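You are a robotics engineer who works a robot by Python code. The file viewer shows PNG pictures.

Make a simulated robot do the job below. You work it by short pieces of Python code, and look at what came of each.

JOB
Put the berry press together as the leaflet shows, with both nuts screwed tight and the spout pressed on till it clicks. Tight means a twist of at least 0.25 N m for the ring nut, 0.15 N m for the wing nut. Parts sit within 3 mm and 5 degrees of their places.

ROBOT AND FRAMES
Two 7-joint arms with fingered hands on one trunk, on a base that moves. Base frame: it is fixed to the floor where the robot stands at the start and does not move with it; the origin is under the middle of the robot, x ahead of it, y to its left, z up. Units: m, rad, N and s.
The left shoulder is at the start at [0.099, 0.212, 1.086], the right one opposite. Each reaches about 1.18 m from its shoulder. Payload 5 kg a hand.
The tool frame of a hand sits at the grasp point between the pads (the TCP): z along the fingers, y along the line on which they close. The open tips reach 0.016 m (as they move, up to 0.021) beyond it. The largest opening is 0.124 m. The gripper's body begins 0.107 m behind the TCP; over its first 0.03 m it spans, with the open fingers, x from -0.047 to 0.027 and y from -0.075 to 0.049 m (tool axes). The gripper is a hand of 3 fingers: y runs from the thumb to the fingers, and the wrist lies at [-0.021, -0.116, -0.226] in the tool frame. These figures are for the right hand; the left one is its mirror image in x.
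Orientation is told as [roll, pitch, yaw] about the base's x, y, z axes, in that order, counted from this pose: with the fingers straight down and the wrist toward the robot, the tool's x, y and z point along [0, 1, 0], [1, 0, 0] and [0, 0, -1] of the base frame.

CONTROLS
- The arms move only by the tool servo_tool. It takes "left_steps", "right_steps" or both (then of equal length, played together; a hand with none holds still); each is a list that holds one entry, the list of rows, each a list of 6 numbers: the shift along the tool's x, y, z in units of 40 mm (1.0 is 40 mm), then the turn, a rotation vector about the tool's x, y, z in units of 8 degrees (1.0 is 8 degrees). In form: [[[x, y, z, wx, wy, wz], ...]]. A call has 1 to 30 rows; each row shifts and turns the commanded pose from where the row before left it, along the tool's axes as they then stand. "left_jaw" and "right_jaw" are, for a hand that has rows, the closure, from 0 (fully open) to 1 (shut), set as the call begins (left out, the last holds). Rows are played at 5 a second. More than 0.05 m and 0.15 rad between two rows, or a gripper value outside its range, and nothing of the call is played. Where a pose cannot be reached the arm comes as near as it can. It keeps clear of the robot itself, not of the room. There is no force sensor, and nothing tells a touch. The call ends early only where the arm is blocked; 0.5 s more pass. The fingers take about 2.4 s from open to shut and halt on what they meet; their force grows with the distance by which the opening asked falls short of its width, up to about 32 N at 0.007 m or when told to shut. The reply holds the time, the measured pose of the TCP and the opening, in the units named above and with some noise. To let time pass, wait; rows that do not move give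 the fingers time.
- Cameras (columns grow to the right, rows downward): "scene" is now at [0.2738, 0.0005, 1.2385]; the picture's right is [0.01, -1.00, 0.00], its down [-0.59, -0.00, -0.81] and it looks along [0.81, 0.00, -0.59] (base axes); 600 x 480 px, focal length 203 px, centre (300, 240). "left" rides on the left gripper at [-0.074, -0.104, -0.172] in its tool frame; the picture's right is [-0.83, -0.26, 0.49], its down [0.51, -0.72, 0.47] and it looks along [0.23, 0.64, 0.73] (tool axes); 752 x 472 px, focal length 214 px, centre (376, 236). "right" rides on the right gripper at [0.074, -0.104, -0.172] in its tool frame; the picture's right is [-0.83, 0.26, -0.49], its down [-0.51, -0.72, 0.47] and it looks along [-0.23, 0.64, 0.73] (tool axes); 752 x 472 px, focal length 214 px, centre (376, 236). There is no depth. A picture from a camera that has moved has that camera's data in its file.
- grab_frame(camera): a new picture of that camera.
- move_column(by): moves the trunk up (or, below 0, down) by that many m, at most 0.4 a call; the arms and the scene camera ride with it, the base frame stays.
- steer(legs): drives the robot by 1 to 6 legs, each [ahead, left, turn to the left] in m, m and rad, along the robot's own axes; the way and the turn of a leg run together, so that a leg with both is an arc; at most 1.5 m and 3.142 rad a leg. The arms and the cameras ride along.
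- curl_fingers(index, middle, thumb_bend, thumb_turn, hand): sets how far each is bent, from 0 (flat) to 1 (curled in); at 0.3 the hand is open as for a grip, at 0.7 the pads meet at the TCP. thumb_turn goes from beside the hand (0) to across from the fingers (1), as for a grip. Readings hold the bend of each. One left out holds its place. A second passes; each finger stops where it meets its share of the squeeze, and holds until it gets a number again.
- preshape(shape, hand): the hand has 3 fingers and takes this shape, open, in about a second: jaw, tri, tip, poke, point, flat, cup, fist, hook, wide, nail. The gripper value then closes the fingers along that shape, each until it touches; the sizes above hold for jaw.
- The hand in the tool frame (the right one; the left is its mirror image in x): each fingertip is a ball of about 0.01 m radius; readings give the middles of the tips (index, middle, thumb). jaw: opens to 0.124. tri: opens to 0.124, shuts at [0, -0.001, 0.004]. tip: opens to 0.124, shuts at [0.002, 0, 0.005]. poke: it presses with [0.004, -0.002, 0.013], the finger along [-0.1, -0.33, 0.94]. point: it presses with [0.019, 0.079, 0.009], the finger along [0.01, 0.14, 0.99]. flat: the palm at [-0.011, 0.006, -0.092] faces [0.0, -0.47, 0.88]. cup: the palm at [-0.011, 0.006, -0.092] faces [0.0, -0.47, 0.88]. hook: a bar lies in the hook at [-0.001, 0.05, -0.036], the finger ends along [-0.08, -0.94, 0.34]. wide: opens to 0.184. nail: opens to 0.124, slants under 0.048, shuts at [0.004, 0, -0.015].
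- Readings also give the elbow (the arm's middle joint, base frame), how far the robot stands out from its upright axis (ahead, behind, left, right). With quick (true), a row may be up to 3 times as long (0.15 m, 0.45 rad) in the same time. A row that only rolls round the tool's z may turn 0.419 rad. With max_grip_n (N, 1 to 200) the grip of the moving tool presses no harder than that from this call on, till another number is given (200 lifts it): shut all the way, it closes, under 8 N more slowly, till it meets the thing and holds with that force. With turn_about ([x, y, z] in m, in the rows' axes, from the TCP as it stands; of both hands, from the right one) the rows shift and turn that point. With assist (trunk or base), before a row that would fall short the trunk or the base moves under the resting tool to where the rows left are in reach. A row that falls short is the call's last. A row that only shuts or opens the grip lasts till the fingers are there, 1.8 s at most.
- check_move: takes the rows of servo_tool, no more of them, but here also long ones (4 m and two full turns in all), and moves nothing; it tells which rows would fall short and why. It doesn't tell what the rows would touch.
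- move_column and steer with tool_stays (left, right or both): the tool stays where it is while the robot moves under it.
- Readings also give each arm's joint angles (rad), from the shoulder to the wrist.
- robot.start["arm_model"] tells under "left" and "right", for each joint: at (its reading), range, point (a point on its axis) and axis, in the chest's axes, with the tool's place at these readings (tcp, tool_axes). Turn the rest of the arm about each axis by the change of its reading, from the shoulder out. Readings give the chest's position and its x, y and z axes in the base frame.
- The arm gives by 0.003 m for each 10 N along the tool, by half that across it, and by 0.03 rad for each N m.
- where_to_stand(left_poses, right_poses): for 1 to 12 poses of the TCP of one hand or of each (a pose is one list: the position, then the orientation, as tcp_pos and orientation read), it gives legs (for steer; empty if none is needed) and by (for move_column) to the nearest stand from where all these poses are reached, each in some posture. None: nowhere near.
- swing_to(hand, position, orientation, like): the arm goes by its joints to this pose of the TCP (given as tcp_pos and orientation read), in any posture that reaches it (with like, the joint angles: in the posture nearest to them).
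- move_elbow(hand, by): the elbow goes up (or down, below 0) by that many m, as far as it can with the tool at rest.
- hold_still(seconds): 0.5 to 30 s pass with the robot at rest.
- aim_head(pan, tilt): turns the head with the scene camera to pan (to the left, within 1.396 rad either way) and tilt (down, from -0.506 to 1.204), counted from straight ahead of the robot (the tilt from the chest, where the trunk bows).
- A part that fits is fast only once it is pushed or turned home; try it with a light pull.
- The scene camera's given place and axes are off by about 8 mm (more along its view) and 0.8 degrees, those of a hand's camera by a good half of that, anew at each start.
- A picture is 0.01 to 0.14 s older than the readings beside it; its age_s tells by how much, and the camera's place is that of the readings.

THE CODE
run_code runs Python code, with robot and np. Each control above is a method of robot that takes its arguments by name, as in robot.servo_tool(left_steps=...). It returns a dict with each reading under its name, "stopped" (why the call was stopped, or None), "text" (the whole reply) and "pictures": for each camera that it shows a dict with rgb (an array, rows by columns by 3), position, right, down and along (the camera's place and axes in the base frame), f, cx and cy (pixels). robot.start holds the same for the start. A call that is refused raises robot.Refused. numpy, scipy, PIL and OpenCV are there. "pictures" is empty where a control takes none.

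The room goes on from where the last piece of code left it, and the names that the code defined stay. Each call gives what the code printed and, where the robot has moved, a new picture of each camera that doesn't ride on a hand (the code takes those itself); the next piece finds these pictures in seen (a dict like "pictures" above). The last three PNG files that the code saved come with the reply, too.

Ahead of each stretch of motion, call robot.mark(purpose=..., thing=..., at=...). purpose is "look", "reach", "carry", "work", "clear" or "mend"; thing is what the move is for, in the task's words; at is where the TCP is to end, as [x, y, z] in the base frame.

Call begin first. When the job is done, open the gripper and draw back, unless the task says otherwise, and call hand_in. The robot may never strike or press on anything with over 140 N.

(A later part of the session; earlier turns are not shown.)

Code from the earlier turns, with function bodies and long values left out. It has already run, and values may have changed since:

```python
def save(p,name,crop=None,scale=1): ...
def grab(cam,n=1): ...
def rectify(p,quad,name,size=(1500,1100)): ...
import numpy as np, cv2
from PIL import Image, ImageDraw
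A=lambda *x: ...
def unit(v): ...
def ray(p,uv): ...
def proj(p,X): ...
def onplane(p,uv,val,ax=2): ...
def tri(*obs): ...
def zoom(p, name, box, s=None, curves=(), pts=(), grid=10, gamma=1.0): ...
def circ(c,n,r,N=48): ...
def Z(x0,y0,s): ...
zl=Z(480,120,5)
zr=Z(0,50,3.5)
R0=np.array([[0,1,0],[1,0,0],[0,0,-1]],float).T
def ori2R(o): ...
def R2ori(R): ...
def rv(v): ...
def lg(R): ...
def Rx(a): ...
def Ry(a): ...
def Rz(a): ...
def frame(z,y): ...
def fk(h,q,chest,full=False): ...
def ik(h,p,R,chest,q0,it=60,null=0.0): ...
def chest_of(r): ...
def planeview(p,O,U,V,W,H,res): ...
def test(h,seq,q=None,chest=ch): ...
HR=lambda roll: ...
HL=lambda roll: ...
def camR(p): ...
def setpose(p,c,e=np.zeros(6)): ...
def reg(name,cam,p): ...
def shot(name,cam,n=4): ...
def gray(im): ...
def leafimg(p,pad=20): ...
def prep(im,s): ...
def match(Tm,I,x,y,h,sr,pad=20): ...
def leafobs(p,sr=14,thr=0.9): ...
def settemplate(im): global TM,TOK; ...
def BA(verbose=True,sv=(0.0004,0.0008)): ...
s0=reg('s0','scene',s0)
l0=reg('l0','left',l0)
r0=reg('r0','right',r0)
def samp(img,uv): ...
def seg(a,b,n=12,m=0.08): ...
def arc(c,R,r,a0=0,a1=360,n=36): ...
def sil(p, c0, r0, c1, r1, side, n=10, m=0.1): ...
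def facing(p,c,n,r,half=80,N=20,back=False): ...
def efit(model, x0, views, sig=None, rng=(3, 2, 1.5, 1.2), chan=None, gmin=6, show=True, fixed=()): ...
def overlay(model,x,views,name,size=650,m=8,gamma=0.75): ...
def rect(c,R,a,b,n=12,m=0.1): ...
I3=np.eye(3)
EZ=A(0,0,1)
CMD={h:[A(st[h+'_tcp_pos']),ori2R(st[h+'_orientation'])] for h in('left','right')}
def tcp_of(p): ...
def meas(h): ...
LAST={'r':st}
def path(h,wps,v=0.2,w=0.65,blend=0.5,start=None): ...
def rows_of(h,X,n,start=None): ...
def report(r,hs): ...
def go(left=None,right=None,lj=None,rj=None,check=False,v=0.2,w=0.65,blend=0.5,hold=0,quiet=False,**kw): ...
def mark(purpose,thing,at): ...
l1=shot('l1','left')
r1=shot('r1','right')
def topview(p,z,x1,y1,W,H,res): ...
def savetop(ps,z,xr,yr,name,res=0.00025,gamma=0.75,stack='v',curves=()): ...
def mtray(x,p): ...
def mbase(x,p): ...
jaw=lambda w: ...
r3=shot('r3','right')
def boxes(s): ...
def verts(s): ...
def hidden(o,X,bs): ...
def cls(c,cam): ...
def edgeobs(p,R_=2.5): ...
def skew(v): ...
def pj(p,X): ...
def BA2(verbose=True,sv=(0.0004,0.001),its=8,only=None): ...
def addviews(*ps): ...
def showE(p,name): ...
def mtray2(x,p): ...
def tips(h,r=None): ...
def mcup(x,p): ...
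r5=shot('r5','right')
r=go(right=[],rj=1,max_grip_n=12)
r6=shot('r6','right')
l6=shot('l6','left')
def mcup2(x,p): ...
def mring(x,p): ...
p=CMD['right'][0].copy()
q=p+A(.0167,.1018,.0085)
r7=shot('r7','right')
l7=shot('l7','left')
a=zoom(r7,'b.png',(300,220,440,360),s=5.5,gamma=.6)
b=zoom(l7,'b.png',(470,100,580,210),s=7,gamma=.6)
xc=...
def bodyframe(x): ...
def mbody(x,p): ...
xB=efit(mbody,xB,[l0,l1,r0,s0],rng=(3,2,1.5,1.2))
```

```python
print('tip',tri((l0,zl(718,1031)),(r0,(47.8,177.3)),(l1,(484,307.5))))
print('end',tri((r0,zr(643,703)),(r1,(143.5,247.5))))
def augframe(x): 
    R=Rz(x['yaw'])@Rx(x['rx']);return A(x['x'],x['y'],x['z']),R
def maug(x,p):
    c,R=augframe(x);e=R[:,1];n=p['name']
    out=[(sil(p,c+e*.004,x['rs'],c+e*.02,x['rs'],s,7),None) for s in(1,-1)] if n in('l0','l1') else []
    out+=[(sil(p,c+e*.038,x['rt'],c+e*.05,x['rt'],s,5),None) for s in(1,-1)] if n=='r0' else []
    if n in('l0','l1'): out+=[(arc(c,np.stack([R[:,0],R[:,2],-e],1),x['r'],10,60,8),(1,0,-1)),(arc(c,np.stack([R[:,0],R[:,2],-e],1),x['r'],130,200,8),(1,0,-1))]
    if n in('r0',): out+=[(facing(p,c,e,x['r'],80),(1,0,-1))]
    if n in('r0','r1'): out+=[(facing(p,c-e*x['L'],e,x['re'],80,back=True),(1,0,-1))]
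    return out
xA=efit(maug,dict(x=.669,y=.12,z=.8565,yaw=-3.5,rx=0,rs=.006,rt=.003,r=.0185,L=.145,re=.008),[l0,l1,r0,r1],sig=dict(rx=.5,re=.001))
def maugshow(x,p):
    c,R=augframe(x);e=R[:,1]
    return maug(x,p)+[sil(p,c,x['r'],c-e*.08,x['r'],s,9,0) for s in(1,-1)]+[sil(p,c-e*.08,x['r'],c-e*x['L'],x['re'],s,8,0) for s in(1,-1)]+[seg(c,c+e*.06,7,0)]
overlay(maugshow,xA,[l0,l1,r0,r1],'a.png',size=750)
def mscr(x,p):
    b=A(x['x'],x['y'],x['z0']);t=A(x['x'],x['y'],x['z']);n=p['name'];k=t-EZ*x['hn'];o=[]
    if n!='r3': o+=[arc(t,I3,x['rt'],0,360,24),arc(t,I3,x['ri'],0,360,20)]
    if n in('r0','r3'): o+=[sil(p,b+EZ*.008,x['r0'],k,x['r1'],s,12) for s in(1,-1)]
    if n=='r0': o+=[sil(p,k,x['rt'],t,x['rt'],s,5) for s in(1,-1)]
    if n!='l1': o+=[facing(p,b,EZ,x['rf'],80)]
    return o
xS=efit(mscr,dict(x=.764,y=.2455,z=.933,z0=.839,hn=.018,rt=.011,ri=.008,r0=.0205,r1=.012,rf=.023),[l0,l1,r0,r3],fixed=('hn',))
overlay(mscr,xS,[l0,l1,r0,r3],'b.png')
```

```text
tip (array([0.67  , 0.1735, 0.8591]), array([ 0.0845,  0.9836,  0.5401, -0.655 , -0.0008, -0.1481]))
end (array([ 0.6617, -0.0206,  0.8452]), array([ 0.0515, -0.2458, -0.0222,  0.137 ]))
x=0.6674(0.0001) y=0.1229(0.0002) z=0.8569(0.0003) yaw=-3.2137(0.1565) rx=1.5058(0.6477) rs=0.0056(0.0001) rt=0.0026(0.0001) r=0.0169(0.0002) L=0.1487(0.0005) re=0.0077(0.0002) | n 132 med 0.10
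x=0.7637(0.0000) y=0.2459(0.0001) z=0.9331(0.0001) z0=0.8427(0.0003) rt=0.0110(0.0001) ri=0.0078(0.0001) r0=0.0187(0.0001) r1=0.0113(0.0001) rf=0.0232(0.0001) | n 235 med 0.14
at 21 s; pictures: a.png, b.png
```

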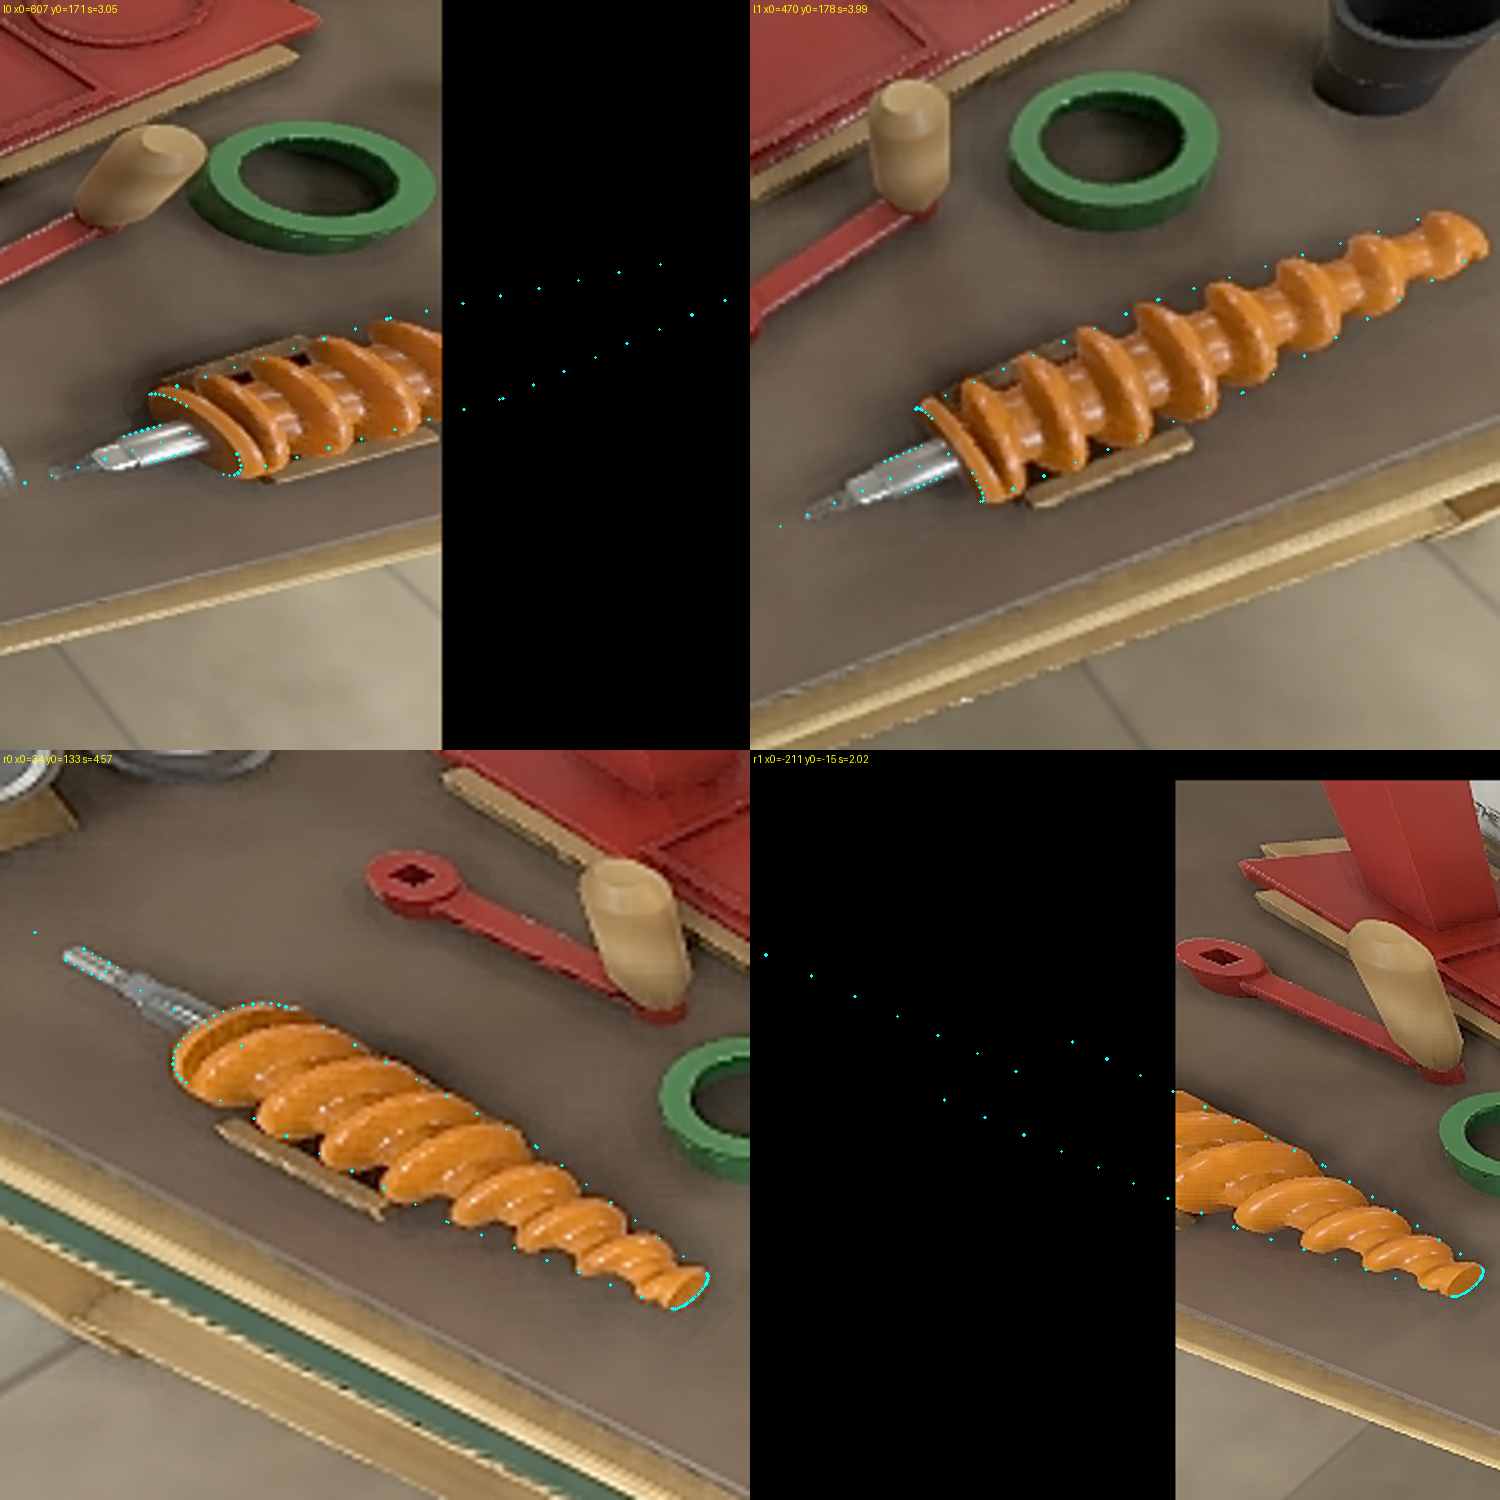

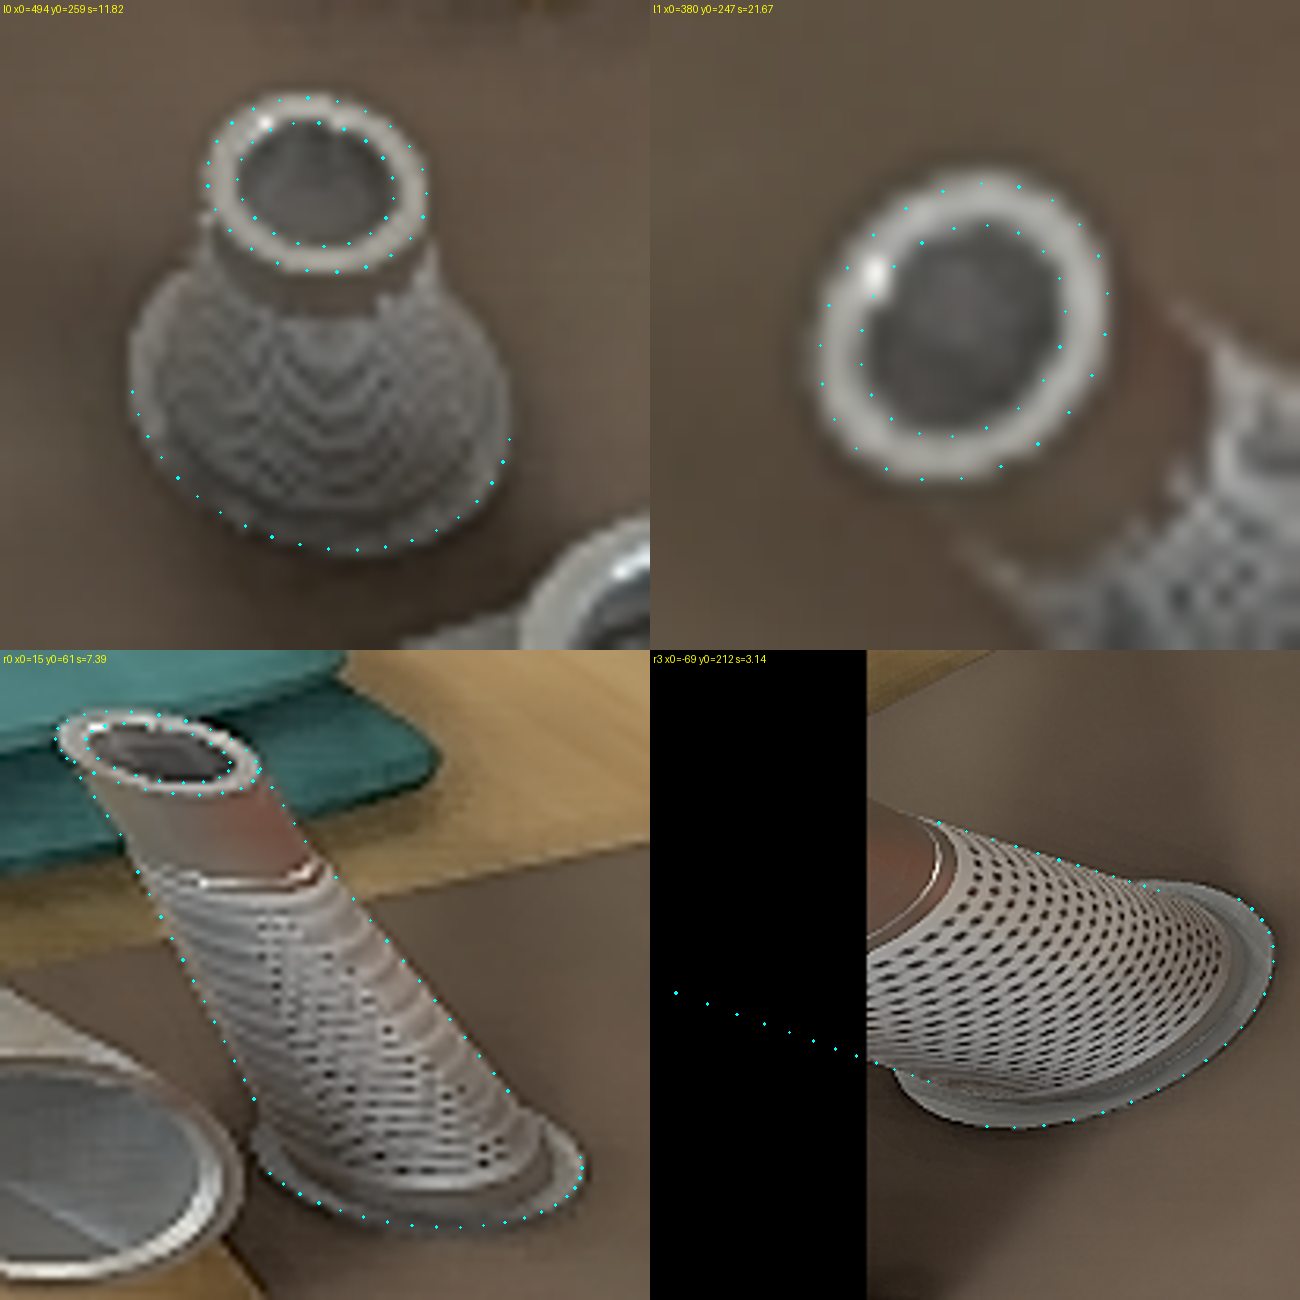

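```python
RP=Rz(-3.5); EX,EY=RP[:,0],RP[:,1]; Dn=RP@R0
p=CMD['right'][0].copy()
wr=[(p,None,.1,.6),(p+A(0,0,.05),None,.12),((0.664,0.020,0.945),Rz(-3.3)@R0)]
wl=[((0.7005,0.2488,1.0),Dn,.1,1.5),((0.7005,0.2488,0.949),None,.06)]
go(left=wl,right=wr,check=True)
mark('reach','body',wl[-1][0])
r=go(left=wl,right=wr,rj=jaw(.075),lj=jaw(.058))
r8=shot('r8','right');l8=shot('l8','left')
addviews(r8,l8)
tp=tips('left');print(tp)
save(r8,'a.png',None,1.8);zoom(l8,'b.png',(280,150,560,370),gamma=.6,curves=[circ(t,t-l8['position'],.01) for t in tp])
```

```text
15 rows: every row is in reach
left fingertips at the last pose, as now bent (base frame): [[0.772, 0.236, 0.944], [0.773, 0.261, 0.943], [0.629, 0.254, 0.946]]
right fingertips at the last pose, as now bent (base frame): [[0.698, 0.027, 0.939], [0.697, 0.002, 0.939], [0.627, 0.022, 0.941]]
left tcp [0.699  0.2479 0.9478] err mm [-1.5 -0.9 -1.2] deg [-0.2   0.18  0.14] w 0.0558 elbow [0.36 0.6  0.97] q [ 1.7   0.99 -0.73  2.15  1.03 -1.65  0.84] t 25.5
right tcp [0.6641 0.0187 0.9443] err mm [ 0.1 -1.3 -0.7] deg [ 0.05 -0.32 -0.18] w 0.0743 elbow [ 0.52 -0.43  1.09] q [ 2.2   0.55 -1.36  2.14 -2.12  1.76 -1.6 ] t 25.5
scene [  8.2   0.7 -18.5 -11.6  -1.6   4.6] +- [1.8 1.6 1.8 1.4 1.5 1. ]
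left [ 0.7 -1.4 -1.3 -7.3 -2.8  2.4] +- [1.4 1.4 1.6 0.8 0.7 0.9]
right [-1.8  1.2  1.7 -2.8 -5.  -0.3] +- [1.4 1.4 1.6 0.8 0.6 0.8]
r8 70 0.03 135 0.10 [-0.1  0.7  0.6 -0.6 -0.2  1.8]
l8 72 0.03 146 0.18 [ 0.6  0.5  0.1  0.4 -0.5 -0. ]
{'x': np.float64(0.8588), 'y': np.float64(0.0674), 'yaw': np.float64(-3.4285), 'zt': np.float64(0.8466), 'mz': np.float64(0.8378), 'cz': np.float64(0.944)}
[[0.7362 0.2377 0.9432]
 [0.7394 0.2607 0.9425]
 [0.6586 0.2508 0.9438]]
b.png box (280, 150, 560, 370) scale 5.0
at 26 s; pictures: scene, a.png, b.png
```

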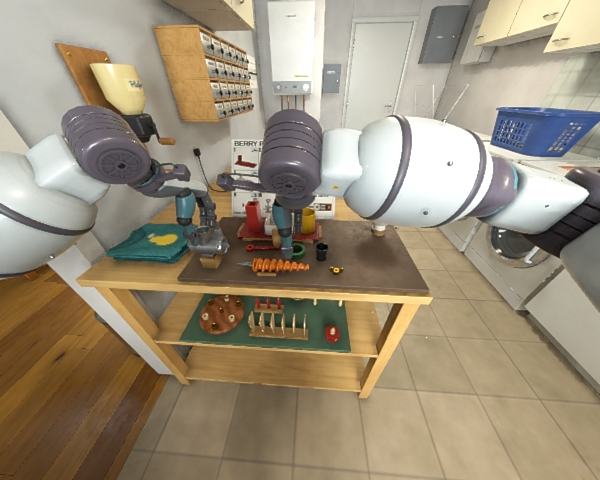

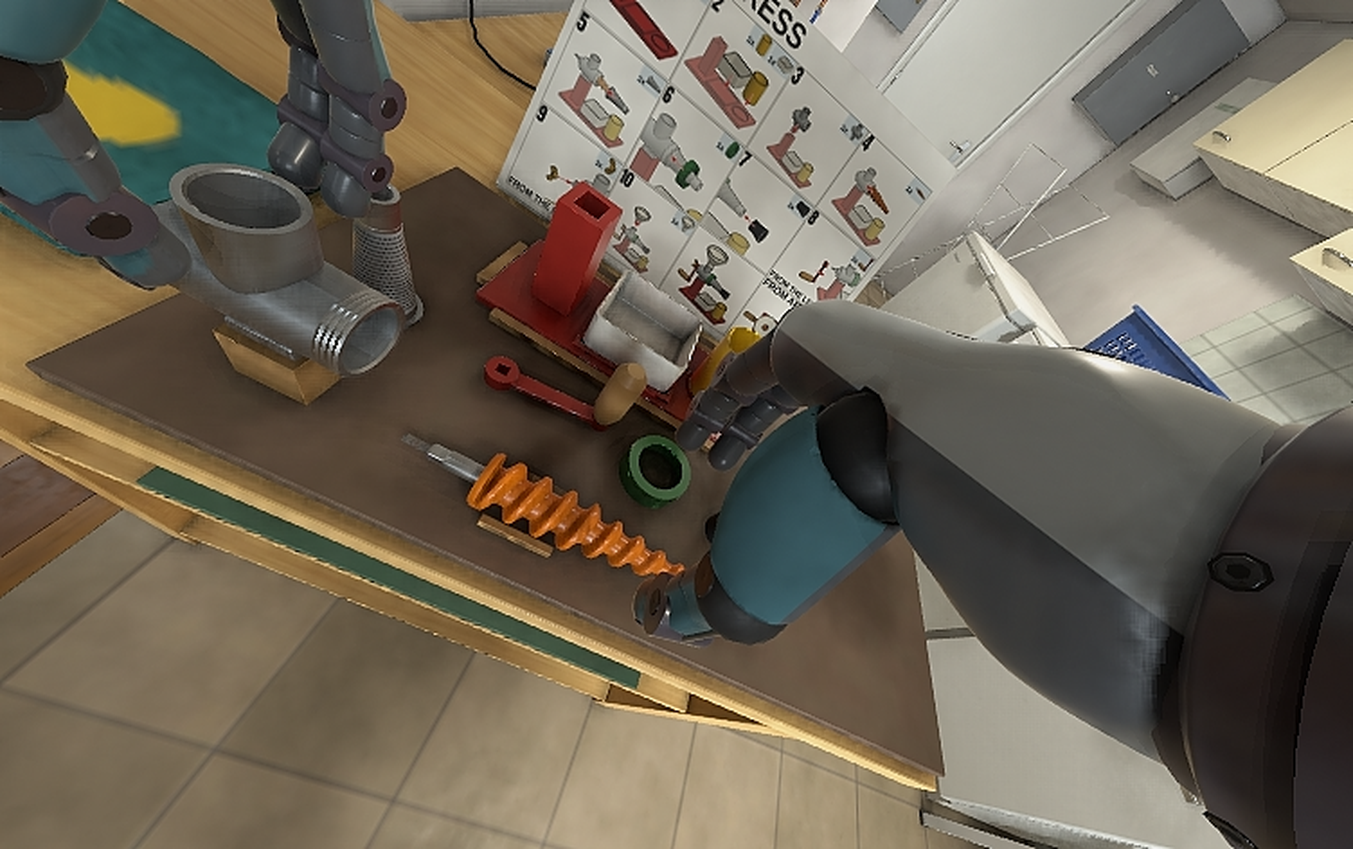

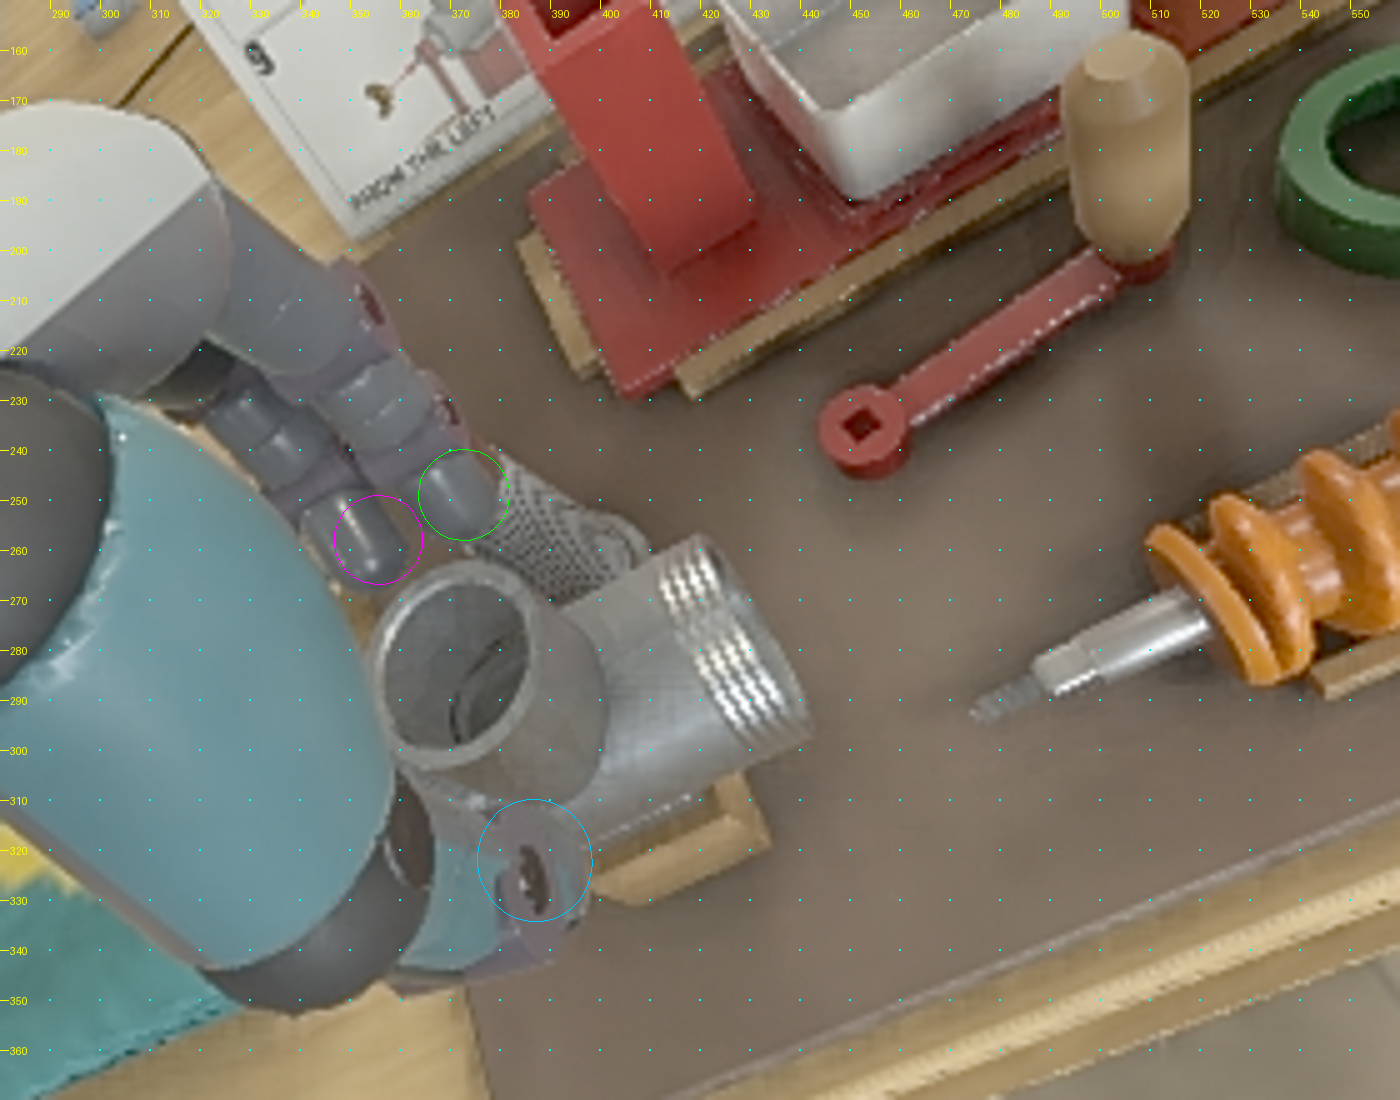

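```python
r=go(left=[],lj=1,max_grip_n=30); print(r['left_fingertips'],r['left_bend'])
l9=shot('l9','left');r9=shot('r9','right')
mark('carry','body',(0.866,0.153,1.02))
p=CMD['left'][0].copy()
r=go(left=[(p+A(0,0,.05),None,.07)])
l10=shot('l10','left');r10=shot('r10','right');s10=shot('s10','scene')
zoom(r10,'a.png',(0,0,260,240),gamma=.6);zoom(l10,'b.png',(320,220,480,370),gamma=.6);zoom(s10,'c.png',(160,170,260,280),gamma=.7)
```

```text
left tcp [0.6992 0.2481 0.9478] err mm [-1.3 -0.7 -1.2] deg [-0.2   0.18  0.16] w 0.0304 elbow [0.36 0.6  0.97] q [ 1.7   0.99 -0.73  2.15  1.03 -1.65  0.84] t 27.1
[[-0.0075, 0.0244, 0.0049], [0.0158, 0.0213, 0.0047], [-0.0002, -0.0322, 0.0048]] [0.6, 0.63, 0.57, 1.0]
left tcp [0.6993 0.25   0.9962] err mm [-1.2  1.2 -2.8] deg [-0.17  0.2   0.24] w 0.0266 elbow [0.38 0.59 0.99] q [ 1.78  0.96 -0.7   2.13  1.09 -1.73  0.82] t 28.9
a.png box (0, 0, 260, 240) scale 5.0
b.png box (320, 220, 480, 370) scale 8.0
c.png box (160, 170, 260, 280) scale 10.909
at 29 s; pictures: scene, a.png, b.png, c.png
```

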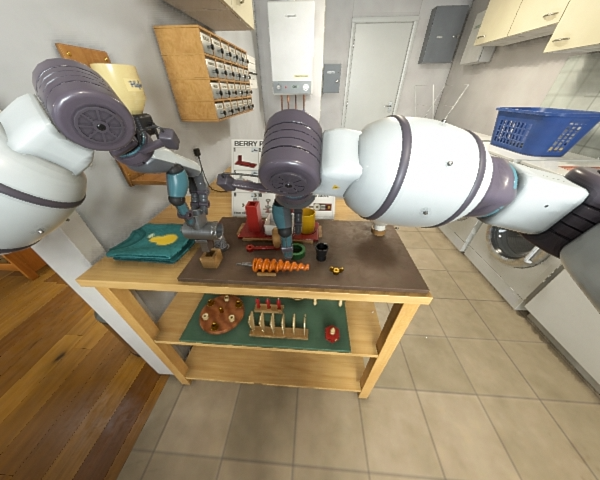

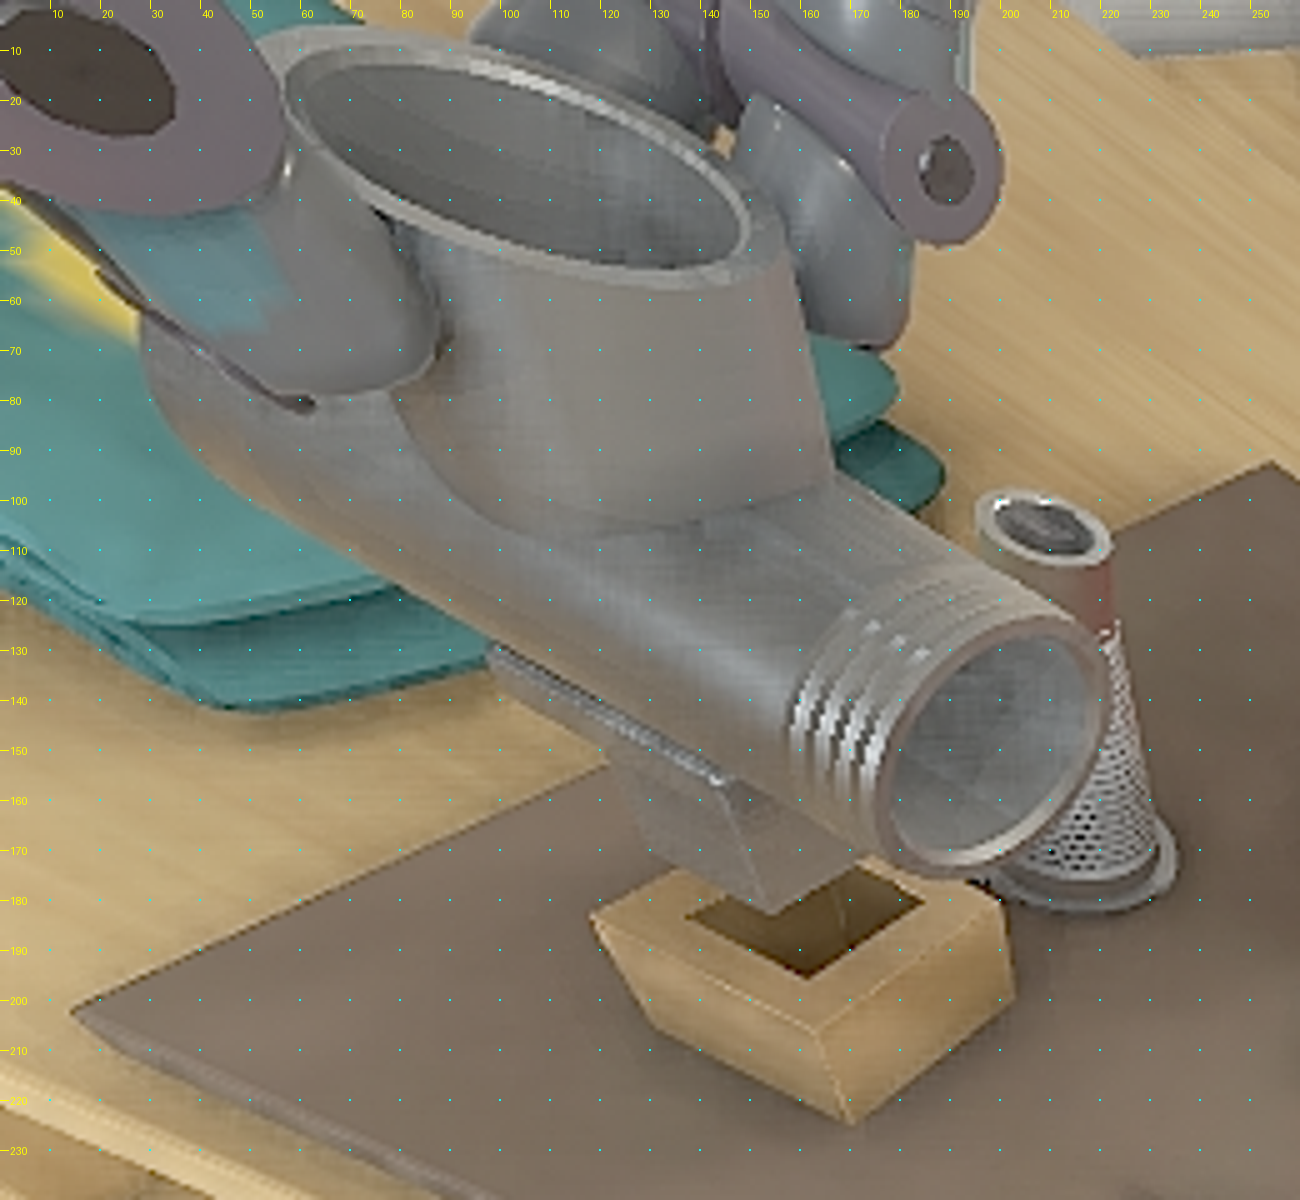

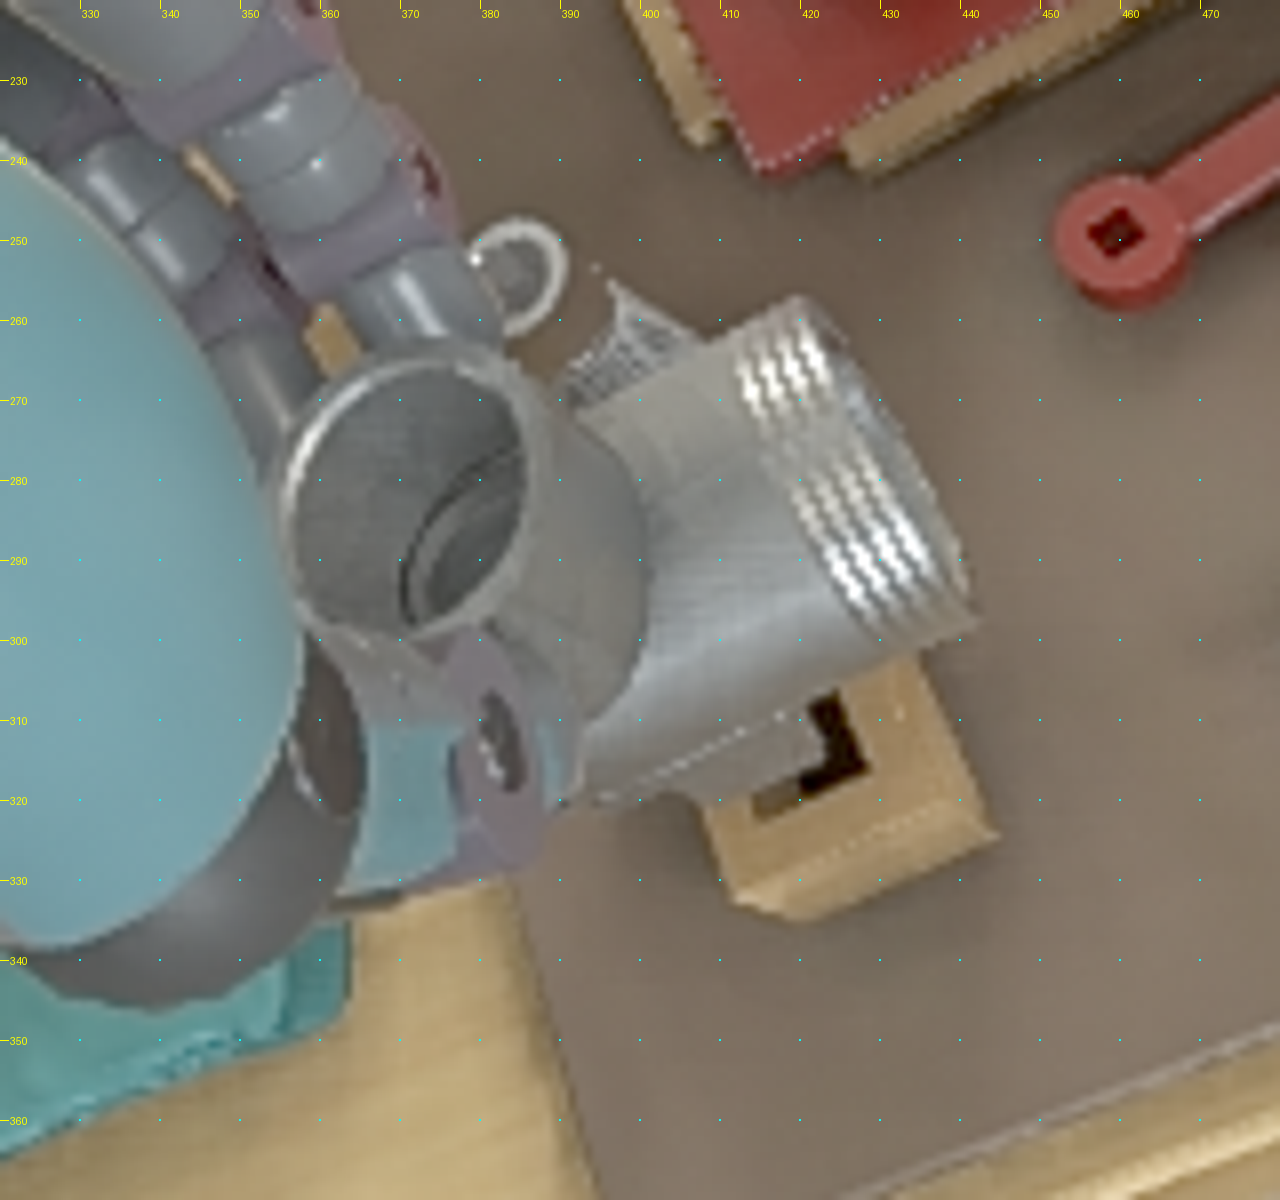

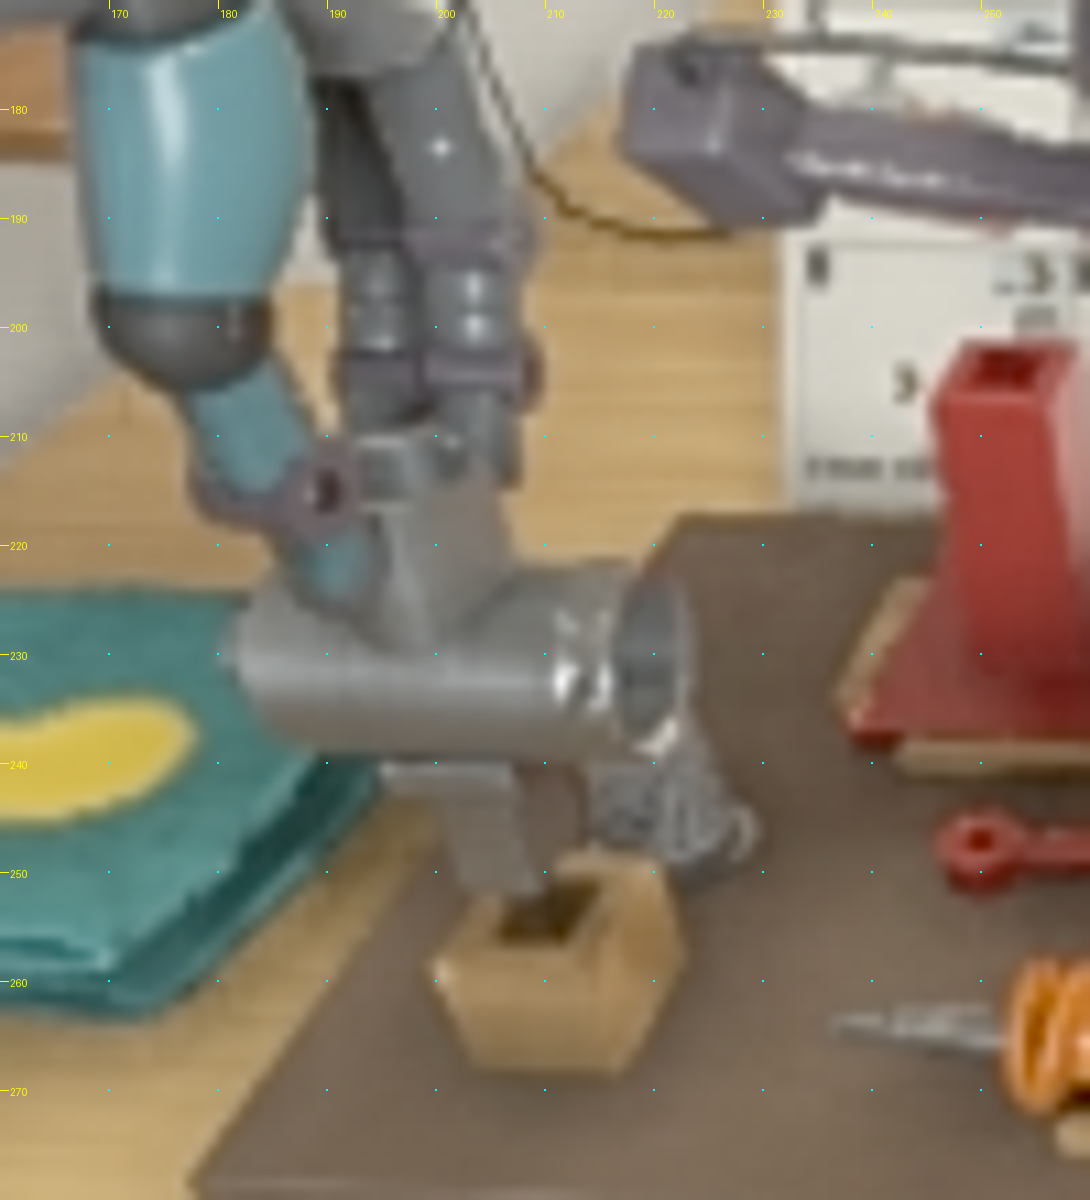

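```python
print(LAST['r']['left_fingertips'],LAST['r']['left_bend'])
addviews(l10,r10)
def mbody2(x,p):
    c,R=bodyframe(x);ey=R[:,1];ez=R[:,2];m=c-ey*x['lm'];b=c+ey*x['lb'];t=c+ez*x['ht'];Ry_=np.stack([R[:,0],ez,-ey],1)
    P=lambda i,j,h:c+R@A(i*x['pa'],j*x['pb'],-h)
    if p['cam']=='left':
        return [arc(t,R,x['ri'],-140,120,24),sil(p,m+ey*.012,x['r'],c-ey*.024,x['r'],1,6),sil(p,m+ey*.012,x['r'],c-ey*.024,x['r'],-1,6),facing(p,m,ey,x['rm'],70),seg(P(-1,-1,x['pl']),P(-1,1,x['pl']),8)]
    return [arc(t,R,x['ri'],0,360,30),arc(t,R,x['rt'],-160,-60,10),sil(p,c+ey*.015,x['r'],b,x['r'],1,8),sil(p,m+ey*.012,x['r'],c-ey*.015,x['r'],-1,8),arc(m,Ry_,x['rm'],-170,60,24),sil(p,c+ez*.028,x['rt'],c+ez*.04,x['rt'],-1,6),
      seg(P(-1,-1,x['pl']),P(-1,1,x['pl']),8),seg(P(-1,-1,x['pl']),P(1,-1,x['pl']),8),seg(P(-1,1,x['pl']),P(-1,1,.042),8)]
x0=dict(xB);x0.update(z=xB['z']+.048,y=xB['y']+.002,rx=0,ry=0,pa=.012,pb=.009,pl=.06,rm=.023)
print(tri((r10,(154,183)),(l10,(423.5,316))))
overlay(mbody2,x0,[l10,r10],'a.png',size=750)
xB2=efit(mbody2,x0,[l10,r10],rng=(4,3,2,1.5,1.2),fixed=('lb',),sig=dict(lm=.0005,ht=.0005,r=.0003,rt=.0003,pa=.001,pb=.001),gmin=4)
overlay(mbody2,xB2,[l10,r10],'b.png',size=750)
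```

```text
[[-0.0073, 0.0238, 0.0049], [0.0158, 0.0192, 0.0045], [0.0003, -0.0274, 0.0031]] [0.61, 0.64, 0.58, 1.0]
scene [  8.4   0.8 -18.3 -11.3  -1.8   4.3] +- [1.7 1.6 1.8 1.4 1.5 1. ]
left [ 0.8 -1.4 -1.3 -7.  -2.9  2.2] +- [1.4 1.4 1.6 0.7 0.7 0.8]
right [-1.8  1.   1.8 -2.4 -4.7 -0.5] +- [1.4 1.4 1.6 0.7 0.6 0.7]
l10 91 0.03 151 0.15 [-0.2 -0.4  0.2 -0.5 -0.2 -1.8]
r10 70 0.02 140 0.08 [ 0.2  0.2  0.7 -0.  -1.2 -1. ]
{'x': np.float64(0.8589), 'y': np.float64(0.0675), 'yaw': np.float64(-3.4035), 'zt': np.float64(0.8467), 'mz': np.float64(0.8378), 'cz': np.float64(0.944)}
(array([0.6798, 0.241 , 0.8926]), array([-0.4321,  0.3715, -0.0177, -0.8769]))
x=0.6930(0.0002) y=0.2489(0.0002) z=0.9565(0.0003) yaw=-4.1343(0.1941) lm=0.0480(0.0002) ht=0.0472(0.0002) rt=0.0194(0.0001) ri=0.0161(0.0001) r=0.0236(0.0001) rx=-0.0495(0.1966) ry=1.4494(0.1833) pa=0.0116(0.0004) pb=0.0102(0.0001) pl=0.0621(0.0005) rm=0.0238(0.0001) | n 158 med 0.12
at 29 s; pictures: a.png, b.png
```

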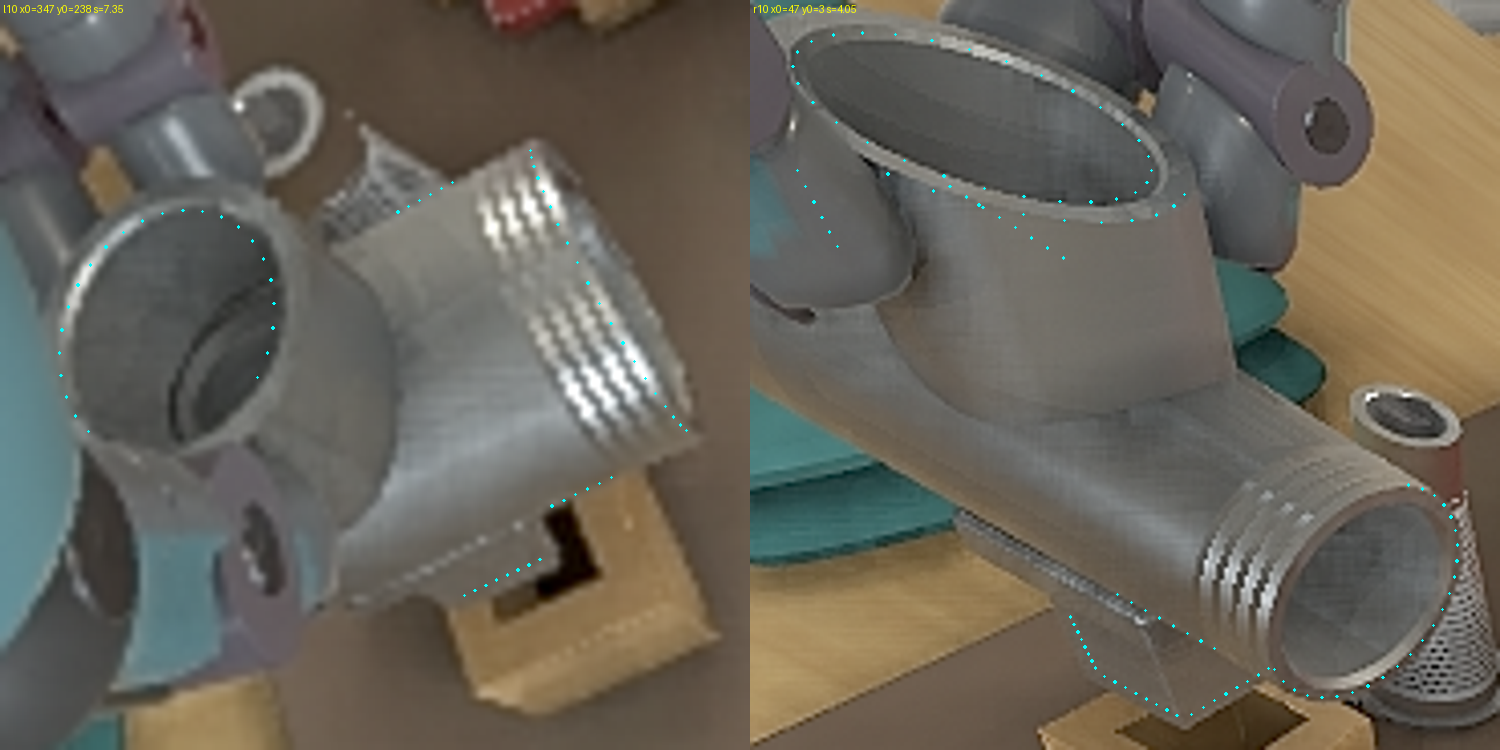

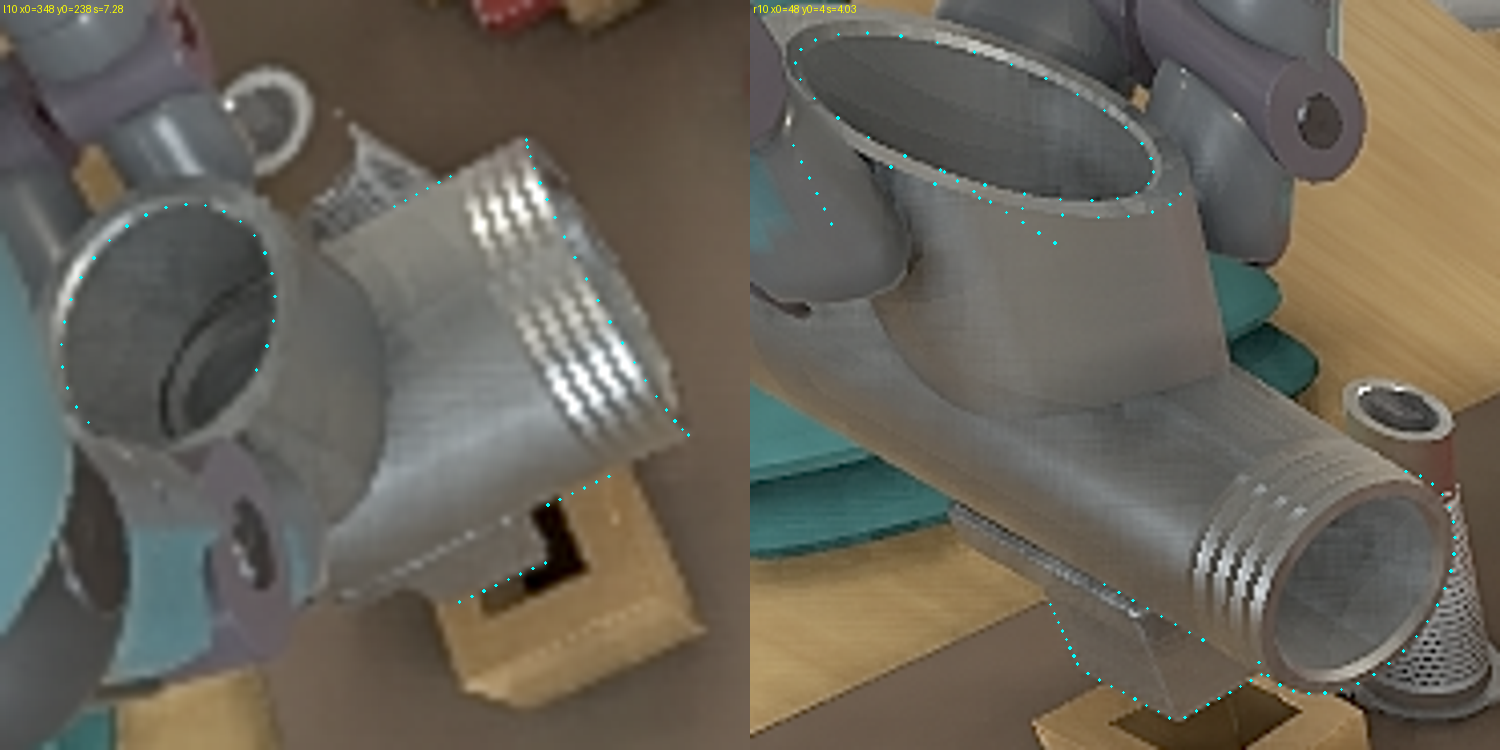

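```python
def tcpv(p):
    return tcp_of(dict(cam=p['cam'],p0=p['p0']+p['e'][:3],R0=rv(p['e'][3:])@p['R0']))
def mbody2(x,p):
    c,R=bodyframe(x);ey=R[:,1];ez=R[:,2];m=c-ey*x['lm'];b=c+ey*x['lb'];t=c+ez*x['ht'];Ry_=np.stack([R[:,0],ez,-ey],1)
    P=lambda i,j,h:c+R@A(i*x['pa'],j*x['pb'],-h)
    if p['cam']=='left':
        return [arc(t,R,x['ri'],-140,120,24),sil(p,m+ey*.012,x['r'],c-ey*.024,x['r'],1,6),sil(p,m+ey*.012,x['r'],c-ey*.024,x['r'],-1,6),facing(p,m,ey,x['rm'],70,back=True),seg(P(-1,-1,x['pl']),P(-1,1,x['pl']),8),seg(P(-1,-1,x['pl']),P(-.3,-1,x['pl']),4)]
    return [arc(t,R,x['ri'],0,360,30),arc(t,R,x['rt'],-160,-60,10),sil(p,c+ey*.015,x['r'],b,x['r'],-1,8),sil(p,m+ey*.012,x['r'],c-ey*.015,x['r'],-1,8),sil(p,m+ey*.012,x['r'],c-ey*.015,x['r'],1,8),arc(m,Ry_,x['rm'],-170,60,24),sil(p,c+ez*.028,x['rt'],c+ez*.04,x['rt'],1,6),
      seg(P(-1,-1,x['pl']),P(-1,1,x['pl']),8),seg(P(-1,-1,x['pl']),P(1,-1,x['pl']),8),seg(P(-1,1,x['pl']),P(-1,1,.042),8)]
xB2=efit(mbody2,xB2,[l10,r10],rng=(3,2,1.5,1.2),fixed=('lb',),sig=dict(lm=.001,ht=.001,r=.0003,rt=.0005,pa=.001,pb=.001),gmin=4)
overlay(mbody2,xB2,[l10,r10],'b.png',size=750)
c,R=bodyframe(xB2);print('peg bottom',c-R[:,2]*xB2['pl'],tcpv(l10))
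```

```text
x=0.6941(0.0002) y=0.2489(0.0002) z=0.9544(0.0002) yaw=-3.9467(0.1613) lm=0.0471(0.0002) ht=0.0491(0.0002) rt=0.0195(0.0002) ri=0.0159(0.0001) r=0.0235(0.0001) rx=-0.0019(0.1757) ry=0.5501(0.1976) pa=0.0135(0.0004) pb=0.0099(0.0002) pl=0.0603(0.0006) rm=0.0238(0.0001) | n 174 med 0.19
peg bottom [0.6935 0.2489 0.894 ] (array([0.6993, 0.2493, 0.9964]), array([[ 0.0586,  0.9983, -0.0033],
       [ 0.9983, -0.0586, -0.0034],
       [-0.0036, -0.0031, -1.    ]]))
at 29 s; pictures: b.png
```

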